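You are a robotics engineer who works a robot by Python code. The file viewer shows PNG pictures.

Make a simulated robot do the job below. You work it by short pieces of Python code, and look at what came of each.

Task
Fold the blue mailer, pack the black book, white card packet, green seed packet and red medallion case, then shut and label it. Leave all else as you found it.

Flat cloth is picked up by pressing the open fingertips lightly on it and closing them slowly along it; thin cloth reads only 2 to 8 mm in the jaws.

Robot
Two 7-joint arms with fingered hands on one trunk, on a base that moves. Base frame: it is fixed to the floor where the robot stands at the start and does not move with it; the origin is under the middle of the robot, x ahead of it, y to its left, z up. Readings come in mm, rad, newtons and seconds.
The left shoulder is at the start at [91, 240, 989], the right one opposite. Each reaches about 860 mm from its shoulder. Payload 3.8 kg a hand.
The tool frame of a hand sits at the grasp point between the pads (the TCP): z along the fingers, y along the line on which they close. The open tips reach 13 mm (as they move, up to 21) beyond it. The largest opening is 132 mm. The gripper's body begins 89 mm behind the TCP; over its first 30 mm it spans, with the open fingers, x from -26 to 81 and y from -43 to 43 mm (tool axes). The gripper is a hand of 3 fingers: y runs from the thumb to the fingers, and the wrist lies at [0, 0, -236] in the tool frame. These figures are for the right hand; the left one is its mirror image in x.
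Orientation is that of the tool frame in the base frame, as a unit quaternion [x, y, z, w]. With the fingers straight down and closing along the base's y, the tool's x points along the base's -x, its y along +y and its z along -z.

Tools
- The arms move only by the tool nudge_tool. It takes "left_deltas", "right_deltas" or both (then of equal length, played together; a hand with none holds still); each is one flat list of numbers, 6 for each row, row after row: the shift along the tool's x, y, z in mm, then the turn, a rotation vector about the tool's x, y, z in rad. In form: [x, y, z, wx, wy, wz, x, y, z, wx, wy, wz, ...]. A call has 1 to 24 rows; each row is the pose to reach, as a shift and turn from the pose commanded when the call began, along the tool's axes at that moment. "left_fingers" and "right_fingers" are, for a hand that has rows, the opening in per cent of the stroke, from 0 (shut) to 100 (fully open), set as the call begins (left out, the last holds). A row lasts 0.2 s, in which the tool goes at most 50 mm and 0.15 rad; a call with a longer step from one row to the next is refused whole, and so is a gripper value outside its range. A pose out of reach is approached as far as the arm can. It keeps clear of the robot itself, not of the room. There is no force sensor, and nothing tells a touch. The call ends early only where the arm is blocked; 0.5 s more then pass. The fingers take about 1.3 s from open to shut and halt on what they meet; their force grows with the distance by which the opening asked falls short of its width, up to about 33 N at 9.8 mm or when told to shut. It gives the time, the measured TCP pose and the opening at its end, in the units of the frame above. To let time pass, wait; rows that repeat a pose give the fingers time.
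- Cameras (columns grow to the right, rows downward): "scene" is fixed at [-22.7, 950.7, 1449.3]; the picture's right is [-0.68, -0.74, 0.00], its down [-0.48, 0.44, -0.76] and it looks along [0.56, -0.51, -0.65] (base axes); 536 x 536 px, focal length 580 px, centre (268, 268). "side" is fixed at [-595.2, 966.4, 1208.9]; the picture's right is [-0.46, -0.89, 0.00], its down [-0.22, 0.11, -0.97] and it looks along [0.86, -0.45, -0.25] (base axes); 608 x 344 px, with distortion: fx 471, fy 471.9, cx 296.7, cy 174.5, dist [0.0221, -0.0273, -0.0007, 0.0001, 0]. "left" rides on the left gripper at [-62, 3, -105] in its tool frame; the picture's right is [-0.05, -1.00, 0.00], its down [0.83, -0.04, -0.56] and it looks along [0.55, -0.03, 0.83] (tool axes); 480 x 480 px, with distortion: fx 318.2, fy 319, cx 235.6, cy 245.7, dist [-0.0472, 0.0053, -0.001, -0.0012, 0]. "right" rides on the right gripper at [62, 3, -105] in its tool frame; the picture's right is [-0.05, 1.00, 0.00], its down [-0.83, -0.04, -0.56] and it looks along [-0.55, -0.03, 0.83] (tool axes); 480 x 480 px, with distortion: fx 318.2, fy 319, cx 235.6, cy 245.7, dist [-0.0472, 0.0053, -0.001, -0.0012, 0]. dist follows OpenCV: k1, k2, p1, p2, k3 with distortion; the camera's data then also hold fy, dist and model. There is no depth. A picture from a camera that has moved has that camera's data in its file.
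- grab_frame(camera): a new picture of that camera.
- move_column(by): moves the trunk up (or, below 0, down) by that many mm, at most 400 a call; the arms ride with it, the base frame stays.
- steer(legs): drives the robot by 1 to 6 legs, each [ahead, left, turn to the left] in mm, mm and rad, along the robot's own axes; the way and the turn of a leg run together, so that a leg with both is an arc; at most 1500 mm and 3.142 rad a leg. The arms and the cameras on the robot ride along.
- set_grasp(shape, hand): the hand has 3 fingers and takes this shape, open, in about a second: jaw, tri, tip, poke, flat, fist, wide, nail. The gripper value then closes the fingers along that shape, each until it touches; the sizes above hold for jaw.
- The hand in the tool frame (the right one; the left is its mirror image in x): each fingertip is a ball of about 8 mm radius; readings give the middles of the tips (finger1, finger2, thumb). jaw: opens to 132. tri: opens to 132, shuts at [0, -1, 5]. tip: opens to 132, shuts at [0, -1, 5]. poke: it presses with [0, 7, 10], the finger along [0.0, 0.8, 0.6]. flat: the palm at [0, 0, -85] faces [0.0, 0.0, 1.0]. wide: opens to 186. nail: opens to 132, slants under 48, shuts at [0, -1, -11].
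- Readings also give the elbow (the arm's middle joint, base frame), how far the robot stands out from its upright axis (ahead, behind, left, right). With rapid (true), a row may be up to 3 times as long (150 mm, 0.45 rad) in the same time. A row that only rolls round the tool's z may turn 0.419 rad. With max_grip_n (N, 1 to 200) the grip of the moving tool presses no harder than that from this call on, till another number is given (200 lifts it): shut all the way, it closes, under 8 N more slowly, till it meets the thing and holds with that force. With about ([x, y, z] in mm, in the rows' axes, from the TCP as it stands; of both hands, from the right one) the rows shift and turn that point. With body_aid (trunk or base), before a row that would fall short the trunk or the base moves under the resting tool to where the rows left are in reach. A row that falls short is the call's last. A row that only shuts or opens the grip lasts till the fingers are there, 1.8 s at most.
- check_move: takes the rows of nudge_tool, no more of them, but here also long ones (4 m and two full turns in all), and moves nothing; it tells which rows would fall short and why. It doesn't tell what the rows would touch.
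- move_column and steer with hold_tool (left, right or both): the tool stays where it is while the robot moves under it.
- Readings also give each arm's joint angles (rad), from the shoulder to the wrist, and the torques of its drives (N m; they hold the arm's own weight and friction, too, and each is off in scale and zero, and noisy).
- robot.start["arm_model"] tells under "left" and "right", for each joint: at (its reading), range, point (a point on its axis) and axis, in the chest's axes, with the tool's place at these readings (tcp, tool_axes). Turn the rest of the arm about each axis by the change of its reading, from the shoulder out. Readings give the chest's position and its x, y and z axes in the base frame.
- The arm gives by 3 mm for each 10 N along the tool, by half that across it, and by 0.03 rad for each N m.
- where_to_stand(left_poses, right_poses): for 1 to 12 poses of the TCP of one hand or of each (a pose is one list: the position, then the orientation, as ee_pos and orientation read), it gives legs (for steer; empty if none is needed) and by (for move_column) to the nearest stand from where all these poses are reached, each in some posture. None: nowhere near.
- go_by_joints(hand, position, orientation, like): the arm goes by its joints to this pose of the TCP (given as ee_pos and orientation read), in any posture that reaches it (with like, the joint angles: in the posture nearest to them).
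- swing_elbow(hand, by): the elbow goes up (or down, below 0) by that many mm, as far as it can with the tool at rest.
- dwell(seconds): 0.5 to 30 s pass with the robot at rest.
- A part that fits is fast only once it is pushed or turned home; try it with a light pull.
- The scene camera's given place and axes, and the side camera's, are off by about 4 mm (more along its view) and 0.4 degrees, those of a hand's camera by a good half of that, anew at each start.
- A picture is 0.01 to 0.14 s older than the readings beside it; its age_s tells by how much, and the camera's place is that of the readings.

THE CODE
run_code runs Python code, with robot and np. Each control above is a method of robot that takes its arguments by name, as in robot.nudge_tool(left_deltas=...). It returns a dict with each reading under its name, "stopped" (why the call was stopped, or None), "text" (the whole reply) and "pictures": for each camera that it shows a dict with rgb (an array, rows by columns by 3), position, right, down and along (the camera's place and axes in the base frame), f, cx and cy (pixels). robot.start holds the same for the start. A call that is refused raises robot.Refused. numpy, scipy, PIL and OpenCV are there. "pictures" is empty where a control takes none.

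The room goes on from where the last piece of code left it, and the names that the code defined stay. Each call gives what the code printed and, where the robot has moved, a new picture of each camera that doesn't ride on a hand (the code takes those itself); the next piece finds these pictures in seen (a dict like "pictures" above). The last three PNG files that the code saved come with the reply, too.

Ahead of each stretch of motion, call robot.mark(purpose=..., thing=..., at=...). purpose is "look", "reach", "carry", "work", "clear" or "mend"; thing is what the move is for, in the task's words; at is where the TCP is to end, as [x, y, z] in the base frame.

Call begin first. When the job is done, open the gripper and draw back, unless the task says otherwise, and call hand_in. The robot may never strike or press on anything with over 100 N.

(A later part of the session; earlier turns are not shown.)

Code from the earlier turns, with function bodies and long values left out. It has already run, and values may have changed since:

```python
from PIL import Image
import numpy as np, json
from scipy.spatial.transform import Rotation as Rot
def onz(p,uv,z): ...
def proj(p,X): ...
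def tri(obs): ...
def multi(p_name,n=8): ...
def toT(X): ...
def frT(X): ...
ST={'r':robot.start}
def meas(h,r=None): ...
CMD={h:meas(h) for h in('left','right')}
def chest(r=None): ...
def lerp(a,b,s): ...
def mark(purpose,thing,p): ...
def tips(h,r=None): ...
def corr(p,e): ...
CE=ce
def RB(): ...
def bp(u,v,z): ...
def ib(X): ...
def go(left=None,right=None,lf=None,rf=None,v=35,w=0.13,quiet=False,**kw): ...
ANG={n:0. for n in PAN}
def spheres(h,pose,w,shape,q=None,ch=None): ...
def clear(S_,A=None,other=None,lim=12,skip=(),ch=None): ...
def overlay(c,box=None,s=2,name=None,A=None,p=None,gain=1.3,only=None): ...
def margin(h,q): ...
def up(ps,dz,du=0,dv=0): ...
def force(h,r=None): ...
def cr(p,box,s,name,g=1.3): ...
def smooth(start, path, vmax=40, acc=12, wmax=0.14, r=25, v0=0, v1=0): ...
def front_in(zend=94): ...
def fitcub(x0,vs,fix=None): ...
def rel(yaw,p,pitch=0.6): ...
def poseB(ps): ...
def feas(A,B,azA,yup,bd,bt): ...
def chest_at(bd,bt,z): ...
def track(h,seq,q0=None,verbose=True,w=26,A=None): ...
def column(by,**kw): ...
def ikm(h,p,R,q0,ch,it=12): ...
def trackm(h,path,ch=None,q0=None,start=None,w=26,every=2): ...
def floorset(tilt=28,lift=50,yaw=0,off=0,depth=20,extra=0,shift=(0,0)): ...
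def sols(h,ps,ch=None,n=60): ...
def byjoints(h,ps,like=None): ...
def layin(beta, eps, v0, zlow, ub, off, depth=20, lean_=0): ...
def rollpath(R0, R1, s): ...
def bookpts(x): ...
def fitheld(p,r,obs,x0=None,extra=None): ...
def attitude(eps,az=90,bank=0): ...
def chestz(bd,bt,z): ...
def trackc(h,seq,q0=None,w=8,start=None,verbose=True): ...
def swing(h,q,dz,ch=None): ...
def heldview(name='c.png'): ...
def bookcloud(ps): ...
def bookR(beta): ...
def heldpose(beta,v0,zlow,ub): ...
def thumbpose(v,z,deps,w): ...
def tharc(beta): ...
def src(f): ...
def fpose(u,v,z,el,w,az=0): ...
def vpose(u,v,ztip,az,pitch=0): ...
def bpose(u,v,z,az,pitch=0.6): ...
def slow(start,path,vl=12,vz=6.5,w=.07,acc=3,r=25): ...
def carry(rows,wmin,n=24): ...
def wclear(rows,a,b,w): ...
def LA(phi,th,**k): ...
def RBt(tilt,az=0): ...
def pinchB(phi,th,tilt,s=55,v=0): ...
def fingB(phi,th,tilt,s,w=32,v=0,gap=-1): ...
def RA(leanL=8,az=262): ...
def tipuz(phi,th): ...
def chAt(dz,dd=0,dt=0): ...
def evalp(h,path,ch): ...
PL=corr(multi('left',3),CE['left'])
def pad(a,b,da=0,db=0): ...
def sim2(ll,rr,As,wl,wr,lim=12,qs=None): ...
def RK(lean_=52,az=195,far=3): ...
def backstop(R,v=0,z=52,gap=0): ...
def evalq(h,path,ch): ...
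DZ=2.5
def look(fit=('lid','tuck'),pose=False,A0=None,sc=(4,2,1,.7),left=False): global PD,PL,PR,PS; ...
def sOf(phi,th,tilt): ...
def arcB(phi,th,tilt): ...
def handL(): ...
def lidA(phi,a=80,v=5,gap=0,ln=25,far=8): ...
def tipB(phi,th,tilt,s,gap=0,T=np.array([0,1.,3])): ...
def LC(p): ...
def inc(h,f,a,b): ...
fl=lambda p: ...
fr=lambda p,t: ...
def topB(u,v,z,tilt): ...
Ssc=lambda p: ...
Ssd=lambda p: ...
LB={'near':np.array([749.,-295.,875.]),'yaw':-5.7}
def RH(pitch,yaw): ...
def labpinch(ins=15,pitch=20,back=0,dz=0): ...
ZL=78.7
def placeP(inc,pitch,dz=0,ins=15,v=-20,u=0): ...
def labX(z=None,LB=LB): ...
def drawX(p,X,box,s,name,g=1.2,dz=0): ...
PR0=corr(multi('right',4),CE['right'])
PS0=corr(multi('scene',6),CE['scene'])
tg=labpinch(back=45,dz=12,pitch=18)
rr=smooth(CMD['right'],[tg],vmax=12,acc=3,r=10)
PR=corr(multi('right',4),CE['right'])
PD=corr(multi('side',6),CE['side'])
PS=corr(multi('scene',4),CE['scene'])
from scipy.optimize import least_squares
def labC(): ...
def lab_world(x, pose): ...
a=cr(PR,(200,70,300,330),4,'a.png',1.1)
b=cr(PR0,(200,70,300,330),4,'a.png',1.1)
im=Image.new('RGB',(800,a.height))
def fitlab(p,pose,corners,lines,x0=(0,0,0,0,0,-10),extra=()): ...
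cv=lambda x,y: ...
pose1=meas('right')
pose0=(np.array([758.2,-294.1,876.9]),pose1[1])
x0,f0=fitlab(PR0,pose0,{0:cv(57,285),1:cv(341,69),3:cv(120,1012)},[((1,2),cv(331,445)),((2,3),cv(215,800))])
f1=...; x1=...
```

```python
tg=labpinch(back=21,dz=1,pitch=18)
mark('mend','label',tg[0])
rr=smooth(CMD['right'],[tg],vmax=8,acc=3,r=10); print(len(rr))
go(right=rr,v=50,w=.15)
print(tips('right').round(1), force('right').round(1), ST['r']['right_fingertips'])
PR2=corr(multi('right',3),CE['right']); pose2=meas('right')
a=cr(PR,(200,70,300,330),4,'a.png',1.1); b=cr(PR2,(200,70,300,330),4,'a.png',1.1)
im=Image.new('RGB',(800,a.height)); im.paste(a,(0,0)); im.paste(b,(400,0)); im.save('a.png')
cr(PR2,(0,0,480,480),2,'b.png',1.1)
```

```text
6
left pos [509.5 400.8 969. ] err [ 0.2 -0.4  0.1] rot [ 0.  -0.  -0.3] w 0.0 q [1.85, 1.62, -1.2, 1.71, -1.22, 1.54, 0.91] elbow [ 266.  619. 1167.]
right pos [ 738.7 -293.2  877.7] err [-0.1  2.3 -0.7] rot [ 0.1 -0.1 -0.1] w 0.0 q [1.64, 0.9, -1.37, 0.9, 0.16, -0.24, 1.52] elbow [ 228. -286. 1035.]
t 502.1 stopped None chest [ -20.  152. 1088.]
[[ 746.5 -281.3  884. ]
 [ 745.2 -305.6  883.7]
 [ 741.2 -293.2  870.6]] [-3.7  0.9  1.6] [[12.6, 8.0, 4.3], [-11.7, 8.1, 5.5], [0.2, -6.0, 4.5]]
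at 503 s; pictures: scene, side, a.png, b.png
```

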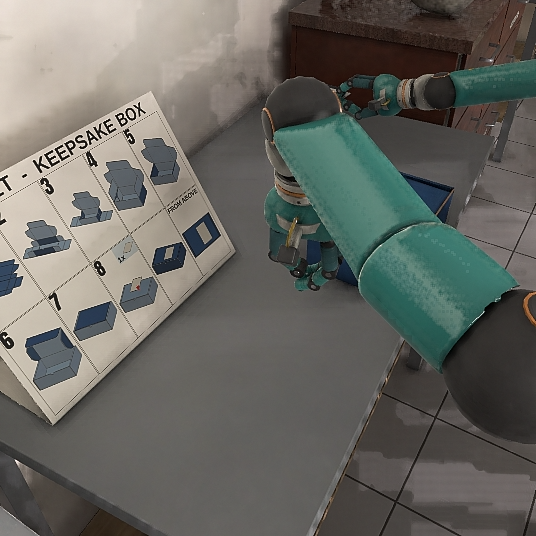

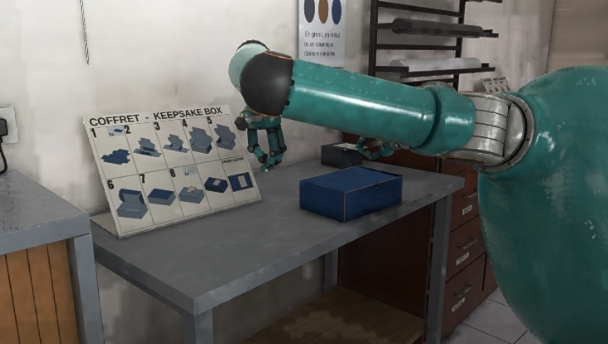

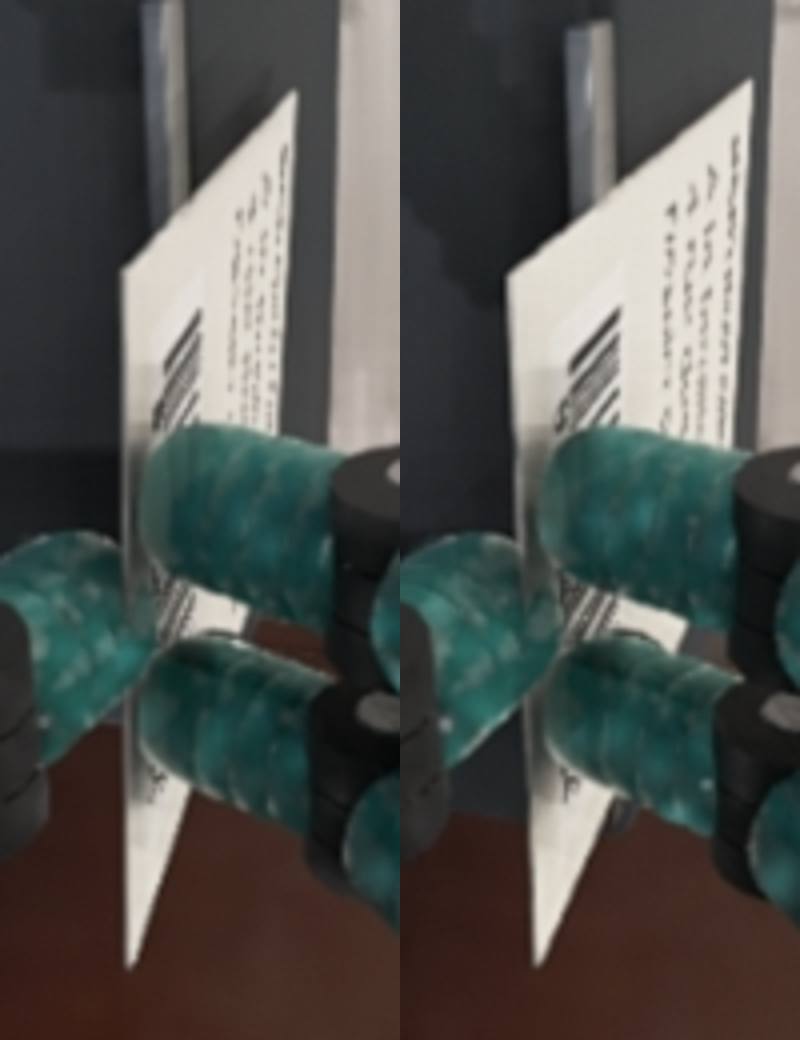

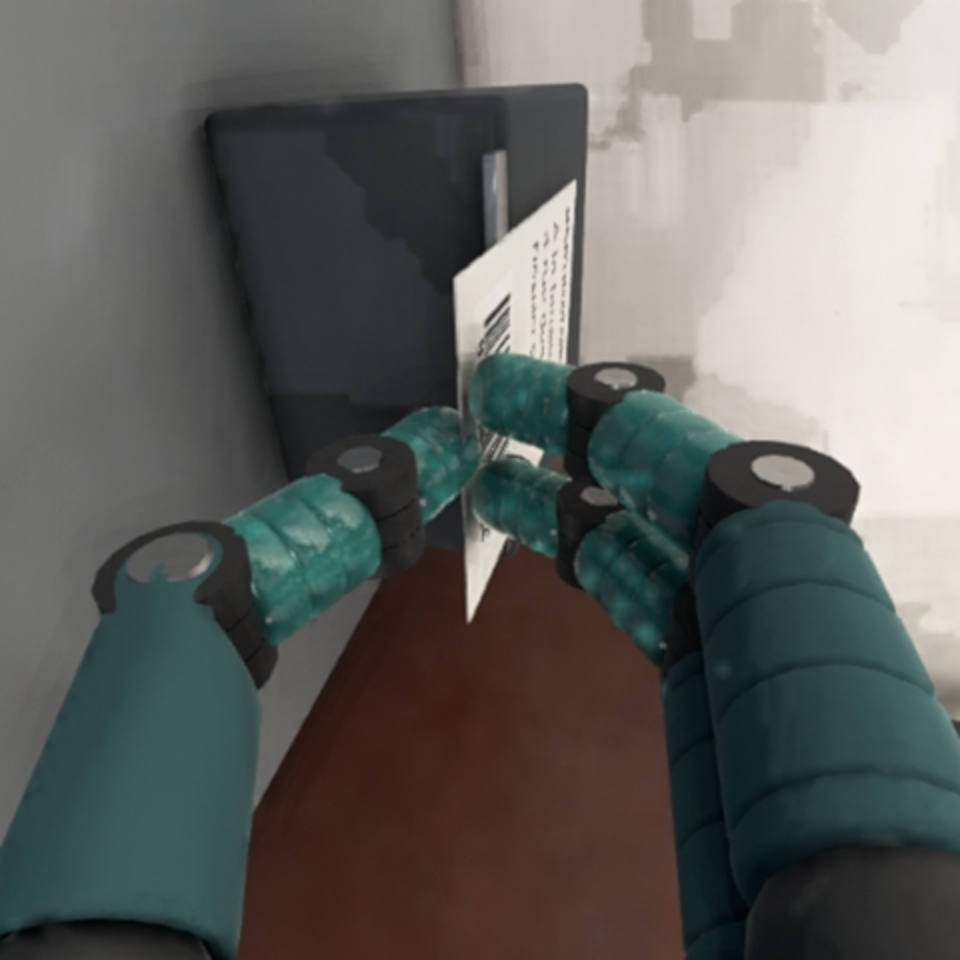

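```python
x2,f2=fitlab(PR2,pose2,{0:cv(106,273),1:cv(352,78),3:cv(136,968),2:cv(287,622)},[])
X2,Rl2=lab_world(x2,pose2); print(x2.round(1),f2.round(1)); print(X2.round(1))
# peel bar top front-left corner
obs=[(PR0,cv(140,60)),(PR2,cv(192,21)),(PR,np.array([481/2-.5,139/2-.5]))]
for p,c in obs: print([toT(onz(p,c,z)).round(1) for z in (875,876.5,878)])
try: print(tri(obs))
except Exception as e: print(e)
a=cr(PR2,(225,60,275,100),16,'a.png',1.6)
```

```text
[  2.2 -16.6  -3.2  -6.2  -0.7   0.2] [  1.8  -2.3  -3.4   9.2  -3.3   4.7   5.3 -13.3]
[[ 744.4 -260.9  878.2]
 [ 858.9 -279.6  875.5]
 [ 846.2 -356.5  873.1]
 [ 731.8 -337.8  875.8]]
[array([[ 783.5, -250.4,  875. ]]), array([[ 779. , -249.4,  876.5]]), array([[ 774.5, -248.4,  878. ]])]
[array([[ 781.7, -250.5,  875. ]]), array([[ 776.6, -249.5,  876.5]]), array([[ 771.4, -248.4,  878. ]])]
[array([[ 778.4, -249. ,  875. ]]), array([[ 773.6, -248.2,  876.5]]), array([[ 768.9, -247.3,  878. ]])]
(array([820.21769825,  28.11223906, 874.8464446 ]), [0.7, 0.5, 1.0])
at 503 s; pictures: a.png
```

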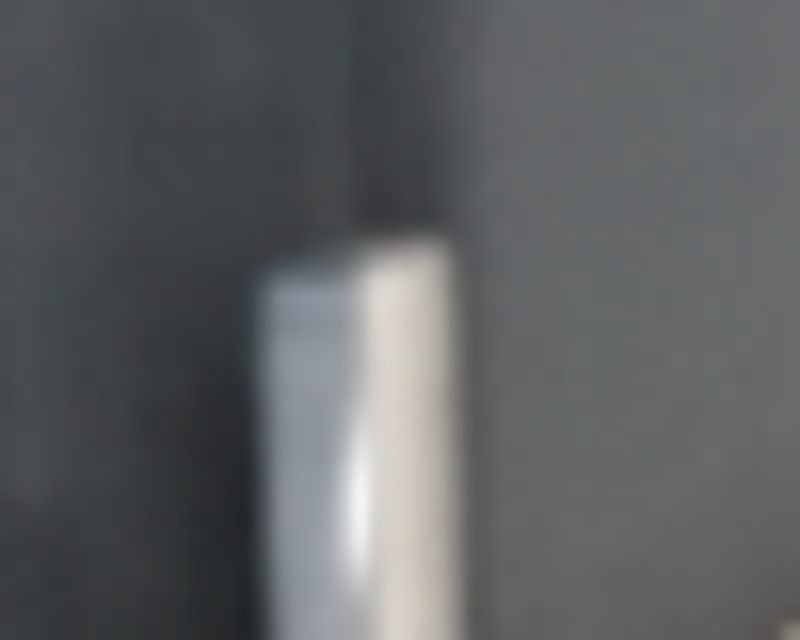

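```python
x2,f2=fitlab(PR2,pose2,{0:cv(106,273),1:cv(352,78),3:cv(136,968)},[((2,3),cv(287,622)),((1,2),cv(338,430)),((2,3),cv(214,795))])
X2,Rl2=lab_world(x2,pose2); print(x2.round(1),f2.round(1)); print(X2.round(1))
print(toT(tri(obs)[0]).round(1))
```

```text
[  1.1 -18.   -0.3  -7.   -0.3   2.2] [-0.   0.   0.3 -0.1  0.  -0.1  0.8 -0.8 -0.2]
[[ 744.2 -261.6  877.6]
 [ 859.5 -274.3  877.7]
 [ 851.  -351.8  876.1]
 [ 735.7 -339.1  876. ]]
[ 781.7 -250.   874.8]
at 503 s; pictures: none, as the robot has not moved
```

```python
LB.update(near=np.array([740,-301.5,873.9]),yaw=-6.0)
tg=labpinch(ins=21,pitch=18)
mark('mend','label',tg[0])
rr=[CMD['right']]*2+smooth(CMD['right'],[tg],vmax=8,acc=3,r=10); print(len(rr))
go(right=rr,rf=9,v=50,w=.15)
print(tips('right').round(1), force('right').round(1), ST['r']['right_fingertips'])
PR3=corr(multi('right',3),CE['right']); pose3=meas('right')
im=cr(PR3,(0,0,480,480),2,'b.png',1.1); drawX(PR3,X2,(190,60,330,350),3.5,'a.png',1.1)
```

```text
7
left pos [509.6 400.8 968.9] err [ 0.3 -0.4  0. ] rot [ 0.  -0.  -0.3] w 0.0 q [1.85, 1.62, -1.2, 1.71, -1.22, 1.54, 0.91] elbow [ 266.  619. 1167.]
right pos [ 755.5 -300.3  875.2] err [-1.1  3.  -2.6] rot [ 0.2 -0.1 -0.2] w 9.5 q [1.68, 0.82, -1.44, 0.72, 0.23, -0.15, 1.5] elbow [ 245. -265. 1034.]
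t 505.4 stopped None chest [ -20.  152. 1088.]
[[ 767.2 -289.8  886.8]
 [ 763.8 -313.5  886.3]
 [ 755.  -300.2  859.1]] [ 2.1 -0.2 -0.6] [[11.7, 14.2, 6.5], [-12.2, 13.6, 5.8], [-0.1, -15.5, 4.5]]
at 506 s; pictures: scene, side, b.png, a.png
```

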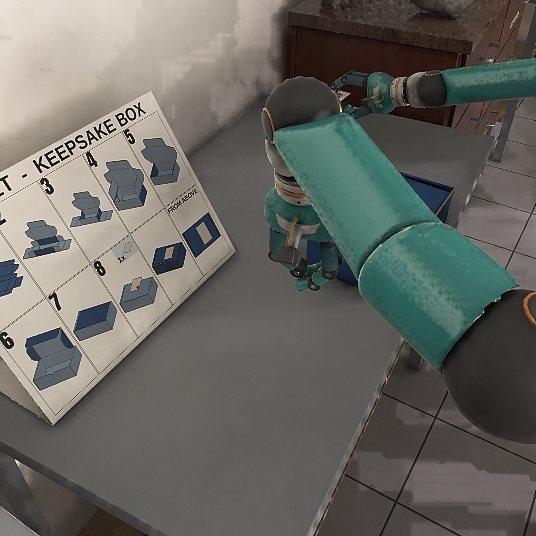

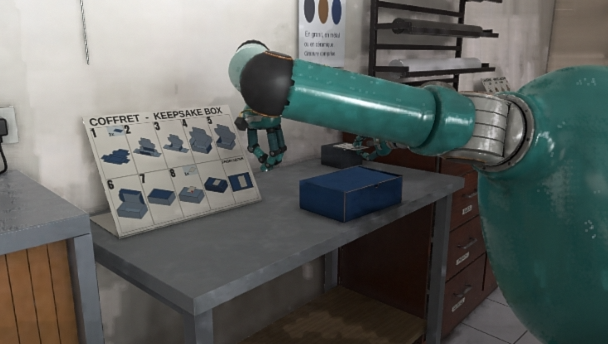

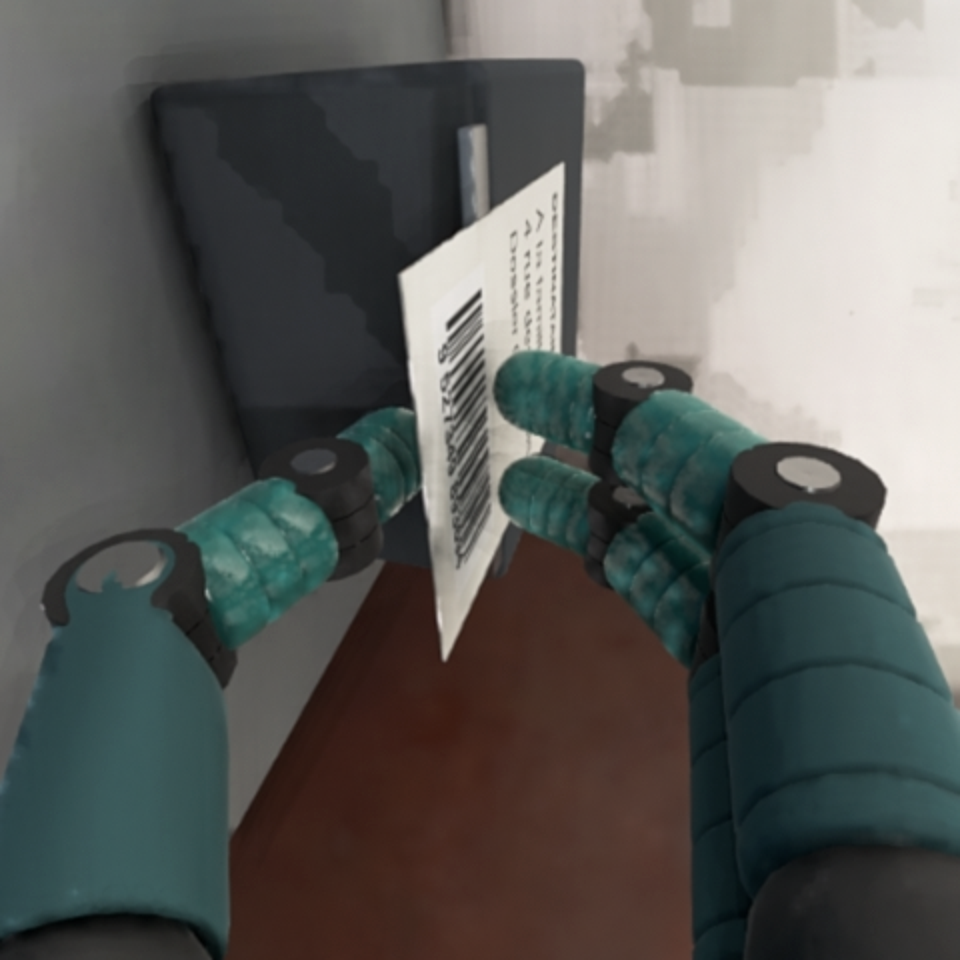

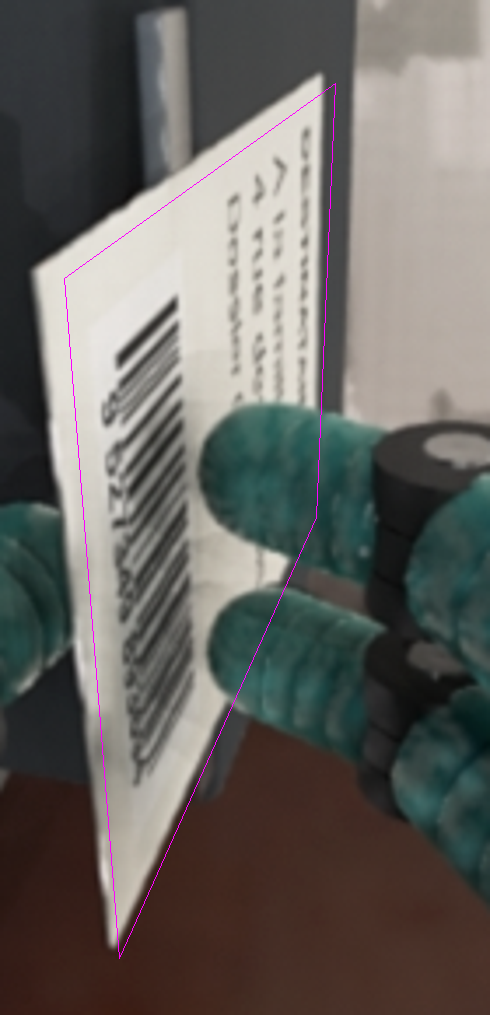

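```python
cw=lambda x,y:np.array([190+x/3.5-.5,60+y/3.5-.5])
x3,f3=fitlab(PR3,pose3,{0:cw(32,271),1:cw(323,73),3:cw(113,950)},[((2,3),cw(283,582)),((1,2),cw(317,400)),((2,3),cw(225,712))])
X3,_=lab_world(x3,pose3); print(x3.round(1),f3.round(1)); print(X3.round(1))
tg=up(CMD['right'],1.5)
go(right=[tg]*2,rf=0,v=50,w=.15,max_grip_n=6)
print(tips('right').round(1), force('right').round(1), ST['r']['right_fingertips'])
PR4=corr(multi('right',3),CE['right']); pose4=meas('right')
drawX(PR4,X3,(190,60,330,350),3.5,'a.png',1.1)
```

```text
[ -0.4 -18.2   0.3  -1.3  -4.8 -14.3] [-0.  -0.   0.   0.1  0.2  0.1 -0.1  0.3 -0.4]
[[ 744.3 -261.1  874.9]
 [ 859.7 -272.8  875.6]
 [ 851.8 -350.4  875.8]
 [ 736.4 -338.7  875.1]]
left pos [509.5 400.8 969. ] err [ 0.2 -0.4  0.1] rot [ 0.  -0.  -0.3] w 0.0 q [1.85, 1.62, -1.2, 1.71, -1.22, 1.54, 0.91] elbow [ 266.  619. 1167.]
right pos [ 755.9 -301.3  877.8] err [-0.8  1.9 -1.5] rot [ 0.2 -0.1 -0.2] w 0.1 q [1.69, 0.82, -1.44, 0.71, 0.24, -0.15, 1.5] elbow [ 245. -262. 1038.]
t 508.9 stopped None chest [ -20.  152. 1088.]
[[ 763.8 -290.4  883.1]
 [ 761.6 -314.   882.5]
 [ 757.  -300.9  868.7]] [0.  0.6 0.6] [[11.7, 7.1, 4.8], [-12.0, 6.7, 5.3], [0.5, -8.3, 3.8]]
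at 509 s; pictures: scene, side, a.png
```

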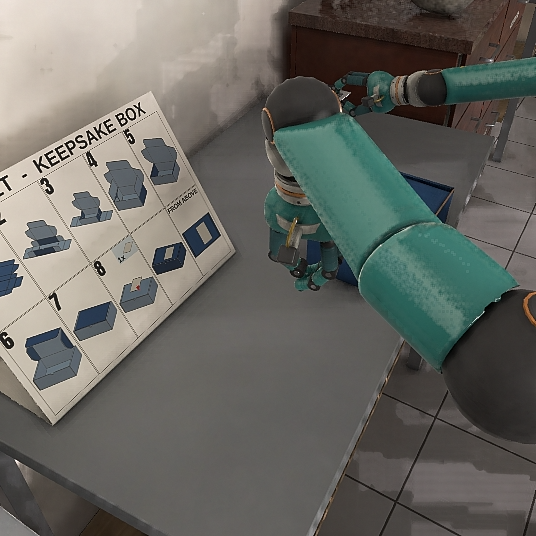

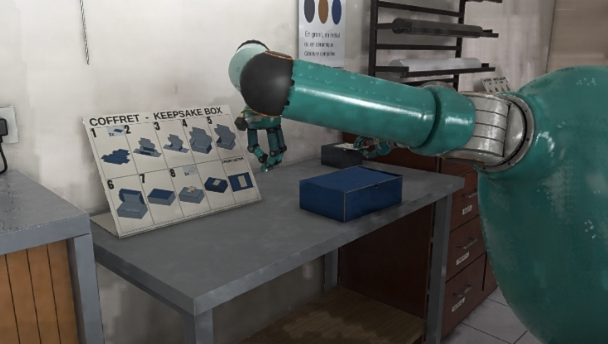

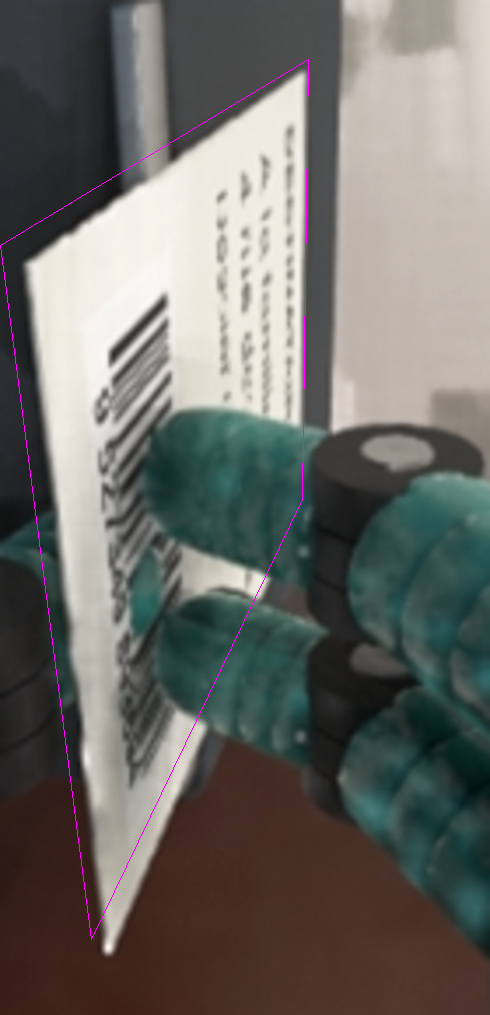

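```python
tg=labpinch(ins=21,back=40,dz=42,pitch=18)
mark('carry','label',placeP(15,40,ins=19)[0])
rr=smooth(CMD['right'],[tg],vmax=14,acc=4,r=10); print(len(rr))
go(right=rr,v=50,w=.15)
print(tips('right').round(1), force('right').round(1), ST['r']['right_fingertips'])
PR5=corr(multi('right',3),CE['right']); pose5=meas('right')
a=cr(PR4,(190,60,330,350),3.5,'a.png',1.1); b=cr(PR5,(190,60,330,350),3.5,'a.png',1.1)
im=Image.new('RGB',(980,a.height)); im.paste(a,(0,0)); im.paste(b,(490,0)); im.save('a.png')
```

```text
7
left pos [509.6 400.9 969. ] err [ 0.2 -0.3  0.1] rot [ 0.2 -0.  -0.1] w 0.0 q [1.85, 1.62, -1.2, 1.71, -1.22, 1.54, 0.91] elbow [ 266.  619. 1167.]
right pos [ 715.4 -296.   916.5] err [-1.4  3.1 -3.3] rot [ 0.2 -0.1 -0.2] w 0.1 q [1.7, 1.04, -1.42, 1.12, 0.26, -0.35, 1.49] elbow [ 208. -316. 1068.]
t 511.3 stopped None chest [ -20.  152. 1088.]
[[ 723.4 -285.1  921.8]
 [ 721.2 -308.7  921.2]
 [ 717.  -296.3  909.1]] [-2.3  0.5  0.6] [[11.7, 7.1, 4.8], [-12.0, 6.7, 5.3], [-0.2, -6.6, 3.8]]
at 512 s; pictures: scene, side, a.png
```

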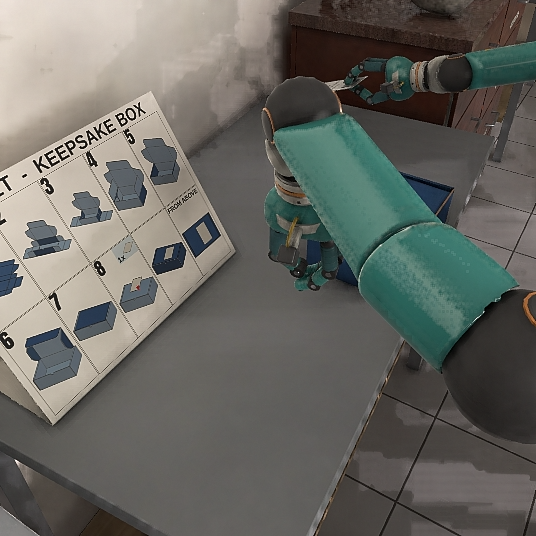

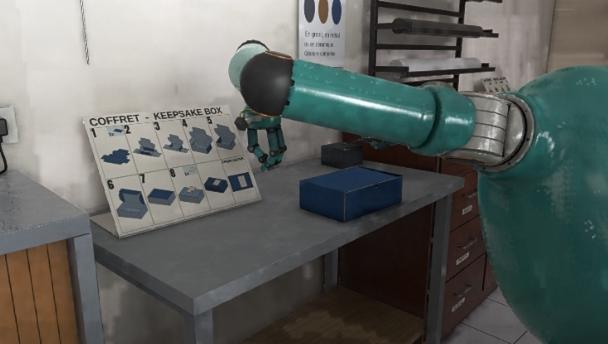

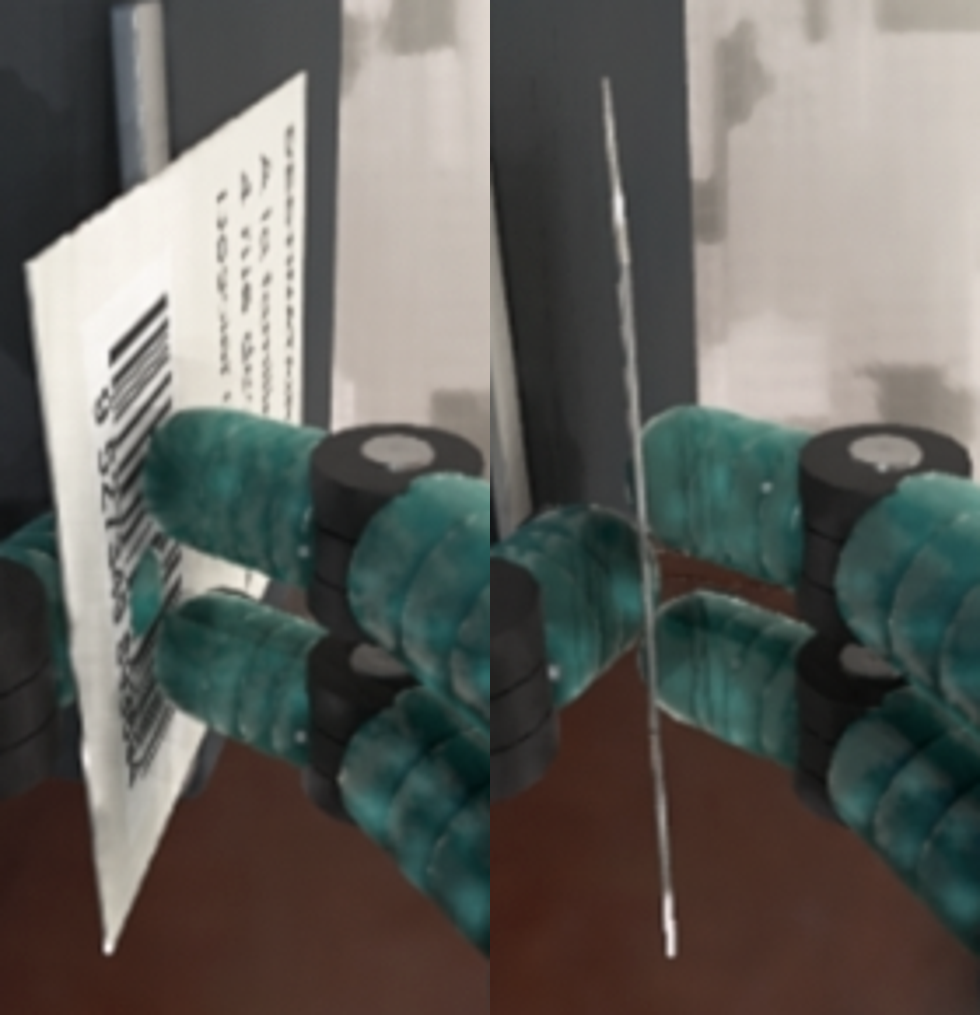

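```python
print(ST['r']['left_fingertips'], meas('left')[1].round(2))
INS=19
for inc_,p_ in ((20,36),(18,36),(16,36),(16,40),(14,40),(14,44),(13,48)):
    ps=placeP(inc_,p_,ins=INS); S_=spheres('right',(ps[0]-[0,0,DZ],ps[1]),0,'jaw'); print(inc_,p_,ps[0].round(),clear(S_,ANG,None,25))
```

```text
[[-12.3, -3.6, 1.1], [11.9, 0.0, 2.2], [-0.9, 3.6, -1.0]] [[ 0.15 -0.99  0.01]
 [-0.97 -0.15 -0.17]
 [ 0.17  0.01 -0.99]]
20 36 [470.  66. 917.] ['t1-front 18', 't2-lid 17', 't1-tuck 18']
18 36 [469.  66. 914.] ['t1-front 15', 't2-lid 14', 't1-tuck 16']
16 36 [468.  66. 911.] ['t1-front 12', 't2-lid 11', 't1-tuck 12']
16 40 [468.  66. 911.] ['t1-front 16', 't2-lid 11', 't1-tuck 15']
14 40 [467.  66. 908.] ['t1-front 12', 't2-lid 8', 't1-tuck 12']
14 44 [467.  66. 908.] ['t1-front 16', 't2-lid 8', 't1-tuck 15']
13 48 [467.  66. 906.] ['t1-front 17', 't2-lid 7', 't1-tuck 15']
at 512 s; pictures: none, as the robot has not moved
```

```python
def ltip(u,v,z,R,dzl=3.5):
    tp=np.array(ST['r']['left_fingertips'],float); W=tp@R.T; c=W.mean(0); j=W[:,2].argmin()
    p=bp(u,v,z+dzl)-np.array([W[j,0],W[j,1],W[j,2]-8]); ltip.info=((W-W[j])@RB()).round(1).tolist()
    return (p,R)
ch=chest(); rp=placeP(12,36,ins=INS)
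qr=np.array(ST['r']['right_joint angles']); pv=meas('right')
for p in [(np.array([560,-190,965.]),RH(25,-5)),placeP(34,34,dz=25,ins=INS),rp]:
    for k in range(8): qr,e,_=ikm('right',*lerp(pv,p,(k+1)/8),qr,ch)
    pv=p; print(p[0].round(),e,margin('right',qr),qr.round(2))
SR=spheres('right',rp,0,'jaw',qr,ch)
for ln,az,far in ((25,185,8),(15,185,8),(10,185,5),(5,185,5),(0,185,5),(10,185,12),(10,215,8),(10,240,8),(10,155,8)):
    R=RK(ln,az,far); out=[]
    ql=np.array(ST['r']['left_joint angles']); pv=meas('left')
    for u in (48,0,-45):
        p=ltip(u,-20,ZL,R)
        for k in range(8): ql,e,_=ikm('left',*lerp(pv,p,(k+1)/8),ql,ch)
        pv=p; SL=spheres('left',p,0,'jaw',ql,ch); d=(np.linalg.norm(SL[0][:,None]-SR[0][None],axis=-1)-SL[1][:,None]-SR[1][None]); i1,i2=np.unravel_index(d.argmin(),d.shape)
        out.append('E%.0f m%.2f j%d'%((e,)+margin('left',ql))+(' gap %.0f %s %s'%(d.min(),SL[2][i1],SR[2][i2]) if u==48 else ''))
    print(ln,az,far,out,ltip.info)
```

```text
[ 560. -190.  965.] 0.0012237113400746858 (np.float64(0.48548598212695193), 4) [ 1.79  1.38 -1.42  2.03  0.42 -0.91  1.51]
[481.  65. 963.] 0.00596428281793517 (np.float64(0.36591076546792545), 4) [ 2.05  0.76 -1.43  2.15  0.67 -1.6   1.77]
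[466.  66. 904.] 3.2128308533473274e-05 (np.float64(0.3515407303143854), 4) [ 1.95  0.72 -1.5   2.16  0.57 -1.6   1.84]
25 185 8 ['E0 m0.62 j6 gap 30 f0 f2', 'E0 m0.68 j6', 'E0 m0.73 j6'] [[0.0, 0.0, 0.0], [-0.2, -22.6, 9.4], [-5.1, -10.0, 7.8]]
15 185 8 ['E0 m0.50 j6 gap 31 f0 f2', 'E0 m0.55 j6', 'E0 m0.59 j6'] [[0.0, 0.0, 0.0], [-0.7, -23.9, 5.4], [-5.4, -11.0, 5.9]]
10 185 5 ['E0 m0.49 j6 gap 29 f0 f2', 'E0 m0.52 j6', 'E0 m0.54 j6'] [[0.0, 0.0, 0.0], [-1.2, -24.2, 3.3], [-5.8, -11.4, 4.7]]
5 185 5 ['E0 m0.43 j6 gap 29 f0 f2', 'E0 m0.46 j6', 'E0 m0.48 j6'] [[0.0, 0.0, 0.0], [-1.4, -24.4, 1.2], [-5.9, -11.8, 3.7]]
0 185 5 ['E0 m0.38 j6 gap 30 f0 f2', 'E0 m0.41 j6', 'E0 m0.42 j6'] [[1.6, 24.4, 1.0], [0.0, 0.0, 0.0], [-4.4, 12.4, 3.6]]
10 185 12 ['E0 m0.39 j6 gap 36 f0 f2', 'E0 m0.45 j6', 'E0 m0.49 j6'] [[0.0, 0.0, 0.0], [-0.8, -24.2, 3.4], [-5.2, -11.4, 5.3]]
10 215 8 ['E0 m0.45 j6 gap 40 f0 f2', 'E0 m0.50 j6', 'E0 m0.53 j6'] [[0.0, 0.0, 0.0], [11.2, -21.7, 1.2], [1.2, -12.9, 4.3]]
10 240 8 ['E0 m0.48 j6 gap 34 f1 f2', 'E0 m0.53 j6', 'E0 m0.57 j6'] [[-19.2, 15.2, 1.1], [0.0, 0.0, 0.0], [-12.4, 3.8, 4.3]]
10 155 8 ['E0 m0.45 j6 gap 26 f0 f2', 'E0 m0.48 j6', 'E0 m0.51 j6'] [[0.0, 0.0, 0.0], [-13.0, -20.3, 4.3], [-10.8, -6.8, 4.9]]
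at 512 s; pictures: none, as the robot has not moved
```

```python
RLp=RK(2.5,185,8)
def lpress(u,v,z,R=None,dzl=3.5):
    R=RLp if R is None else R
    tp=np.array(ST['r']['left_fingertips'],float); W=tp@R.T; m=W[:2].mean(0); 
    return (bp(u,v,z+dzl)-np.array([m[0],m[1],W[:,2].min()-8]),R)
print((np.array(ST['r']['left_fingertips'])@RLp.T@RB()).round(1))
hovR=placeP(34,34,dz=22,ins=INS); hovL=lpress(62,15,ZL+62)
rr=smooth(CMD['right'],[(np.array([590,-225,962.]),RH(24,-5)),hovR],vmax=38,acc=8,r=70)
ll=smooth(CMD['left'],[hovL],vmax=30,acc=8,r=30)
print(len(rr),len(ll)); ll,rr=pad(ll,rr,da=max(0,len(rr)-len(ll)))
sim2(ll,rr,ANG,0,0,lim=30)
for p,R in rr: print(ib(p+R@[0,0,102]).round(),end=' ')
```

```text
[[  2.3  12.5  -2. ]
 [  0.8 -11.9  -1.8]
 [ -3.5   0.6   1.5]]
16 14
0 L E0 m0.47 j6 [] R E0 m1.13 j3 [] gap 363 upper upper
1 L E0 m0.47 j6 [] R E0 m1.13 j3 [] gap 363 upper upper
2 L E0 m0.46 j6 [] R E0 m1.11 j4 [] gap 363 upper upper
3 L E0 m0.45 j6 [] R E0 m0.95 j4 [] gap 363 upper upper
4 L E0 m0.44 j6 [] R E0 m0.79 j4 [] gap 363 upper upper
5 L E0 m0.42 j6 [] R E0 m0.66 j4 [] gap 362 upper upper
6 L E0 m0.41 j6 [] R E0 m0.56 j4 [] gap 362 upper upper
7 L E0 m0.39 j6 [] R E0 m0.48 j4 [] gap 309 f0 cam
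8 L E0 m0.38 j6 [] R E0 m0.42 j4 [] gap 250 f0 cam
9 L E0 m0.37 j6 [] R E0 m0.38 j4 [] gap 194 f0 cam
10 L E0 m0.35 j6 [] R E0 m0.35 j4 [] gap 144 f0 cam
11 L E0 m0.34 j6 [] R E0 m0.34 j4 [] gap 107 f0 cam
12 L E0 m0.32 j6 [] R E0 m0.34 j4 [] gap 77 f0 f1
13 L E0 m0.30 j6 [] R E0 m0.35 j4 [] gap 46 f0 f1
14 L E0 m0.29 j6 [] R E0 m0.36 j4 [] gap 37 f0 f2
15 L E0 m0.28 j6 [] R E0 m0.37 j4 [] gap 37 f0 f2
[ 327. -364.   90.] [ 313. -357.   93.] [ 292. -347.   98.] [ 264. -333.  105.] [ 233. -314.  111.] [ 205. -290.  115.] [ 182. -262.  117.] [ 163. -230.  116.] [ 146. -196.  114.] [ 129. -161.  112.] [ 112. -127.  109.] [ 95. -92. 107.] [ 80. -63. 106.] [ 69. -42. 104.] [ 62. -27. 103.] [ 58. -20. 103.]
at 512 s; pictures: none, as the robot has not moved
```

```python
mark('carry','label',placeP(12,36,ins=INS)[0])
go(left=ll,right=rr,v=50,w=.15)
print(ST['r']['right_fingertips'],ST['r']['left_fingertips'])
def shots(n=3):
    global PR,PS,PD,PL
    PR=corr(multi('right',n),CE['right']); PL=corr(multi('left',n),CE['left']); PS=corr(multi('scene',n),CE['scene']); PD=corr(multi('side',n+1),CE['side'])
    PR['position']=PR['position']-[0,0,DZ]; PL['position']=PL['position']-[0,0,DZ]
shots(); pose6=meas('right')
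overlay('right',(0,0,480,480),2,'a.png',p=PR,only=['lid','front']); overlay('left',(0,0,480,480),2,'b.png',p=PL,only=['lid','front']); overlay('side',(280,100,430,240),6,'c.png',p=PD,only=['lid','front'])
```

```text
left pos [568.9  93.4 954.4] err [-0.7  0.7  0.2] rot [-0.1 -0.  -0.3] w 0.0 q [2.12, 0.53, -1.32, 0.71, -1.34, 1.76, 0.87] elbow [ 383.  303. 1152.]
right pos [479.   69.2 960. ] err [-1.6  4.4  0. ] rot [ 0.3 -0.  -0.2] w 0.1 q [2.02, 0.74, -1.41, 2.14, 0.65, -1.62, 1.77] elbow [ 275. -213. 1130.]
t 516.4 stopped None chest [ -21.  153. 1089.]
[[11.7, 7.1, 4.8], [-12.0, 6.7, 5.3], [-0.2, -6.6, 3.8]] [[-12.3, -3.6, 1.1], [11.9, 0.0, 2.2], [-0.9, 3.6, -1.0]]
at 519 s; pictures: scene, side, a.png, b.png, c.png
```

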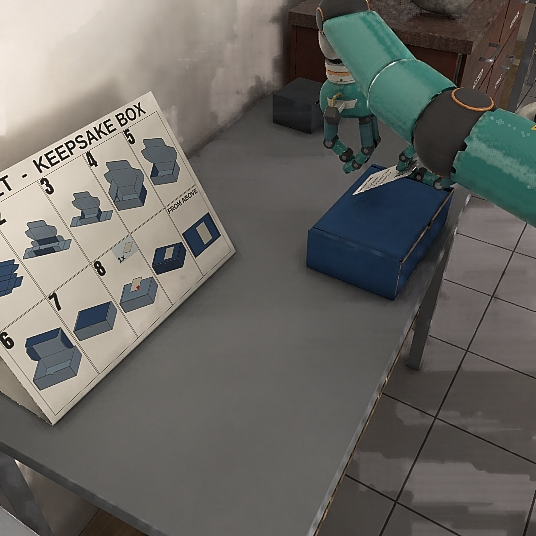

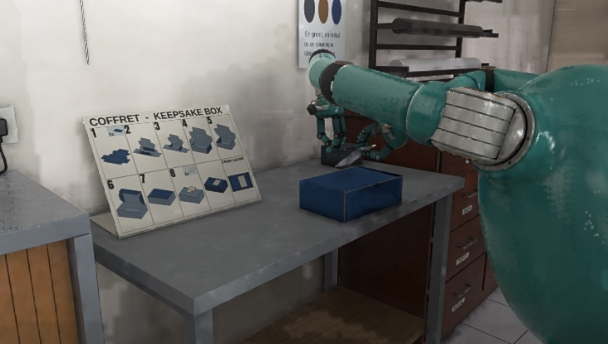

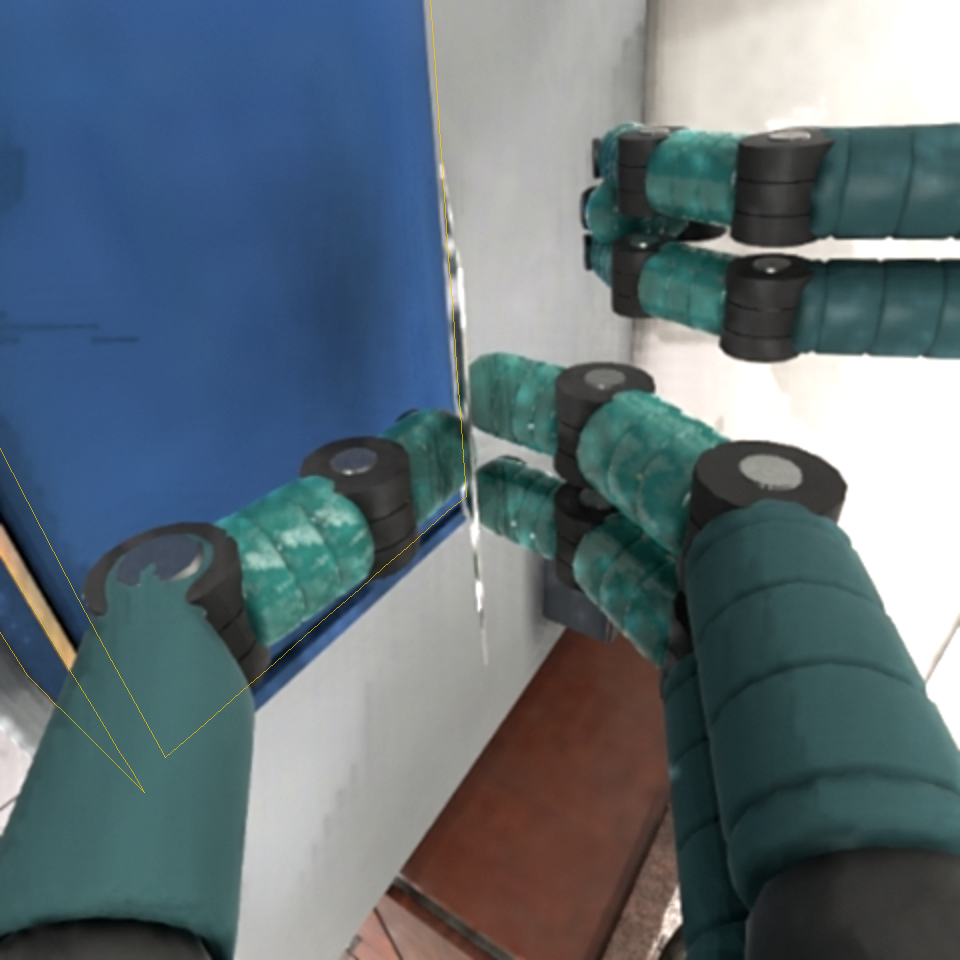

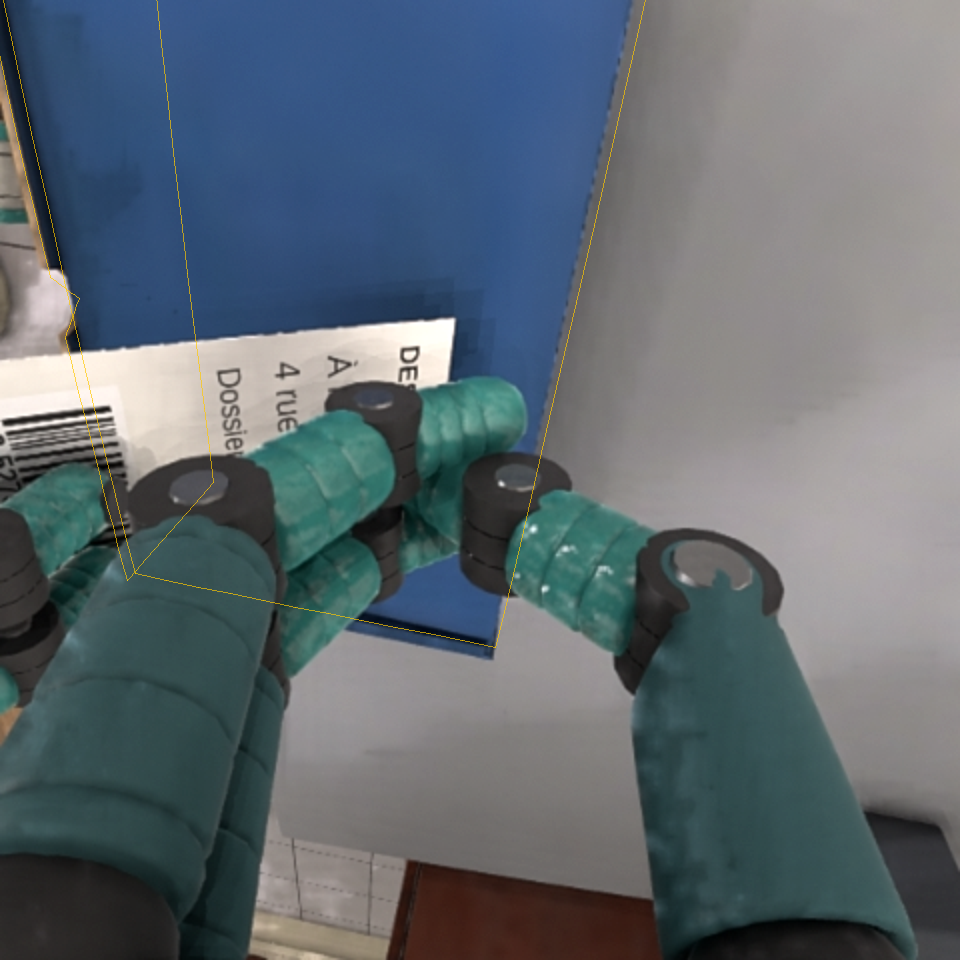

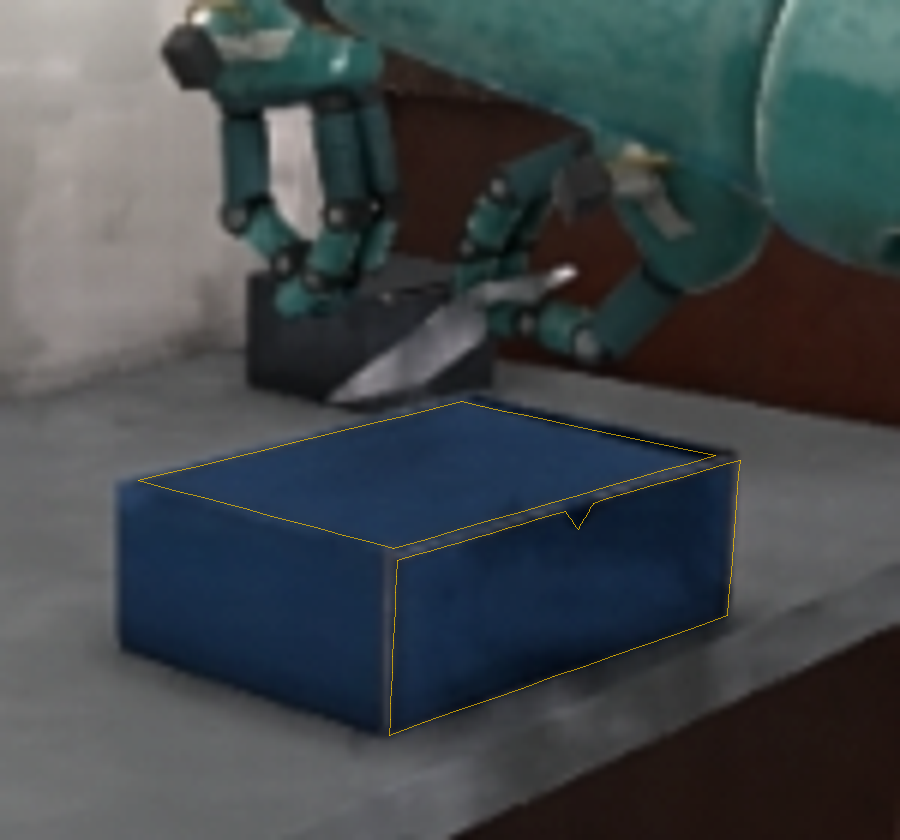

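```python
import cv2
xh=np.array([0,-1.,0,-1.3,0.3,-14.3]); Xh,_=lab_world(xh,pose6); print(ib(Xh-[0,0,DZ]).round(1))
drawX(PL,Xh-[0,0,DZ],(0,100,300,330),3,'a.png',1.0); drawX(PS,Xh-[0,0,DZ],(335,140,435,220),9,'b.png',1.2)
a=Image.open('a.png'); b=Image.open('b.png'); im=Image.new('RGB',(1800,720)); im.paste(a,(0,0)); im.paste(b,(900,0)); im.save('a.png')
cr(PS0,(140,180,240,290),9,'b.png',1.0)
```

```text
[[-39.6  22.  165.9]
 [ 57.7  21.9 102.8]
 [ 57.4 -56.1 102.4]
 [-39.9 -56.  165.5]]
at 519 s; pictures: a.png, b.png
```

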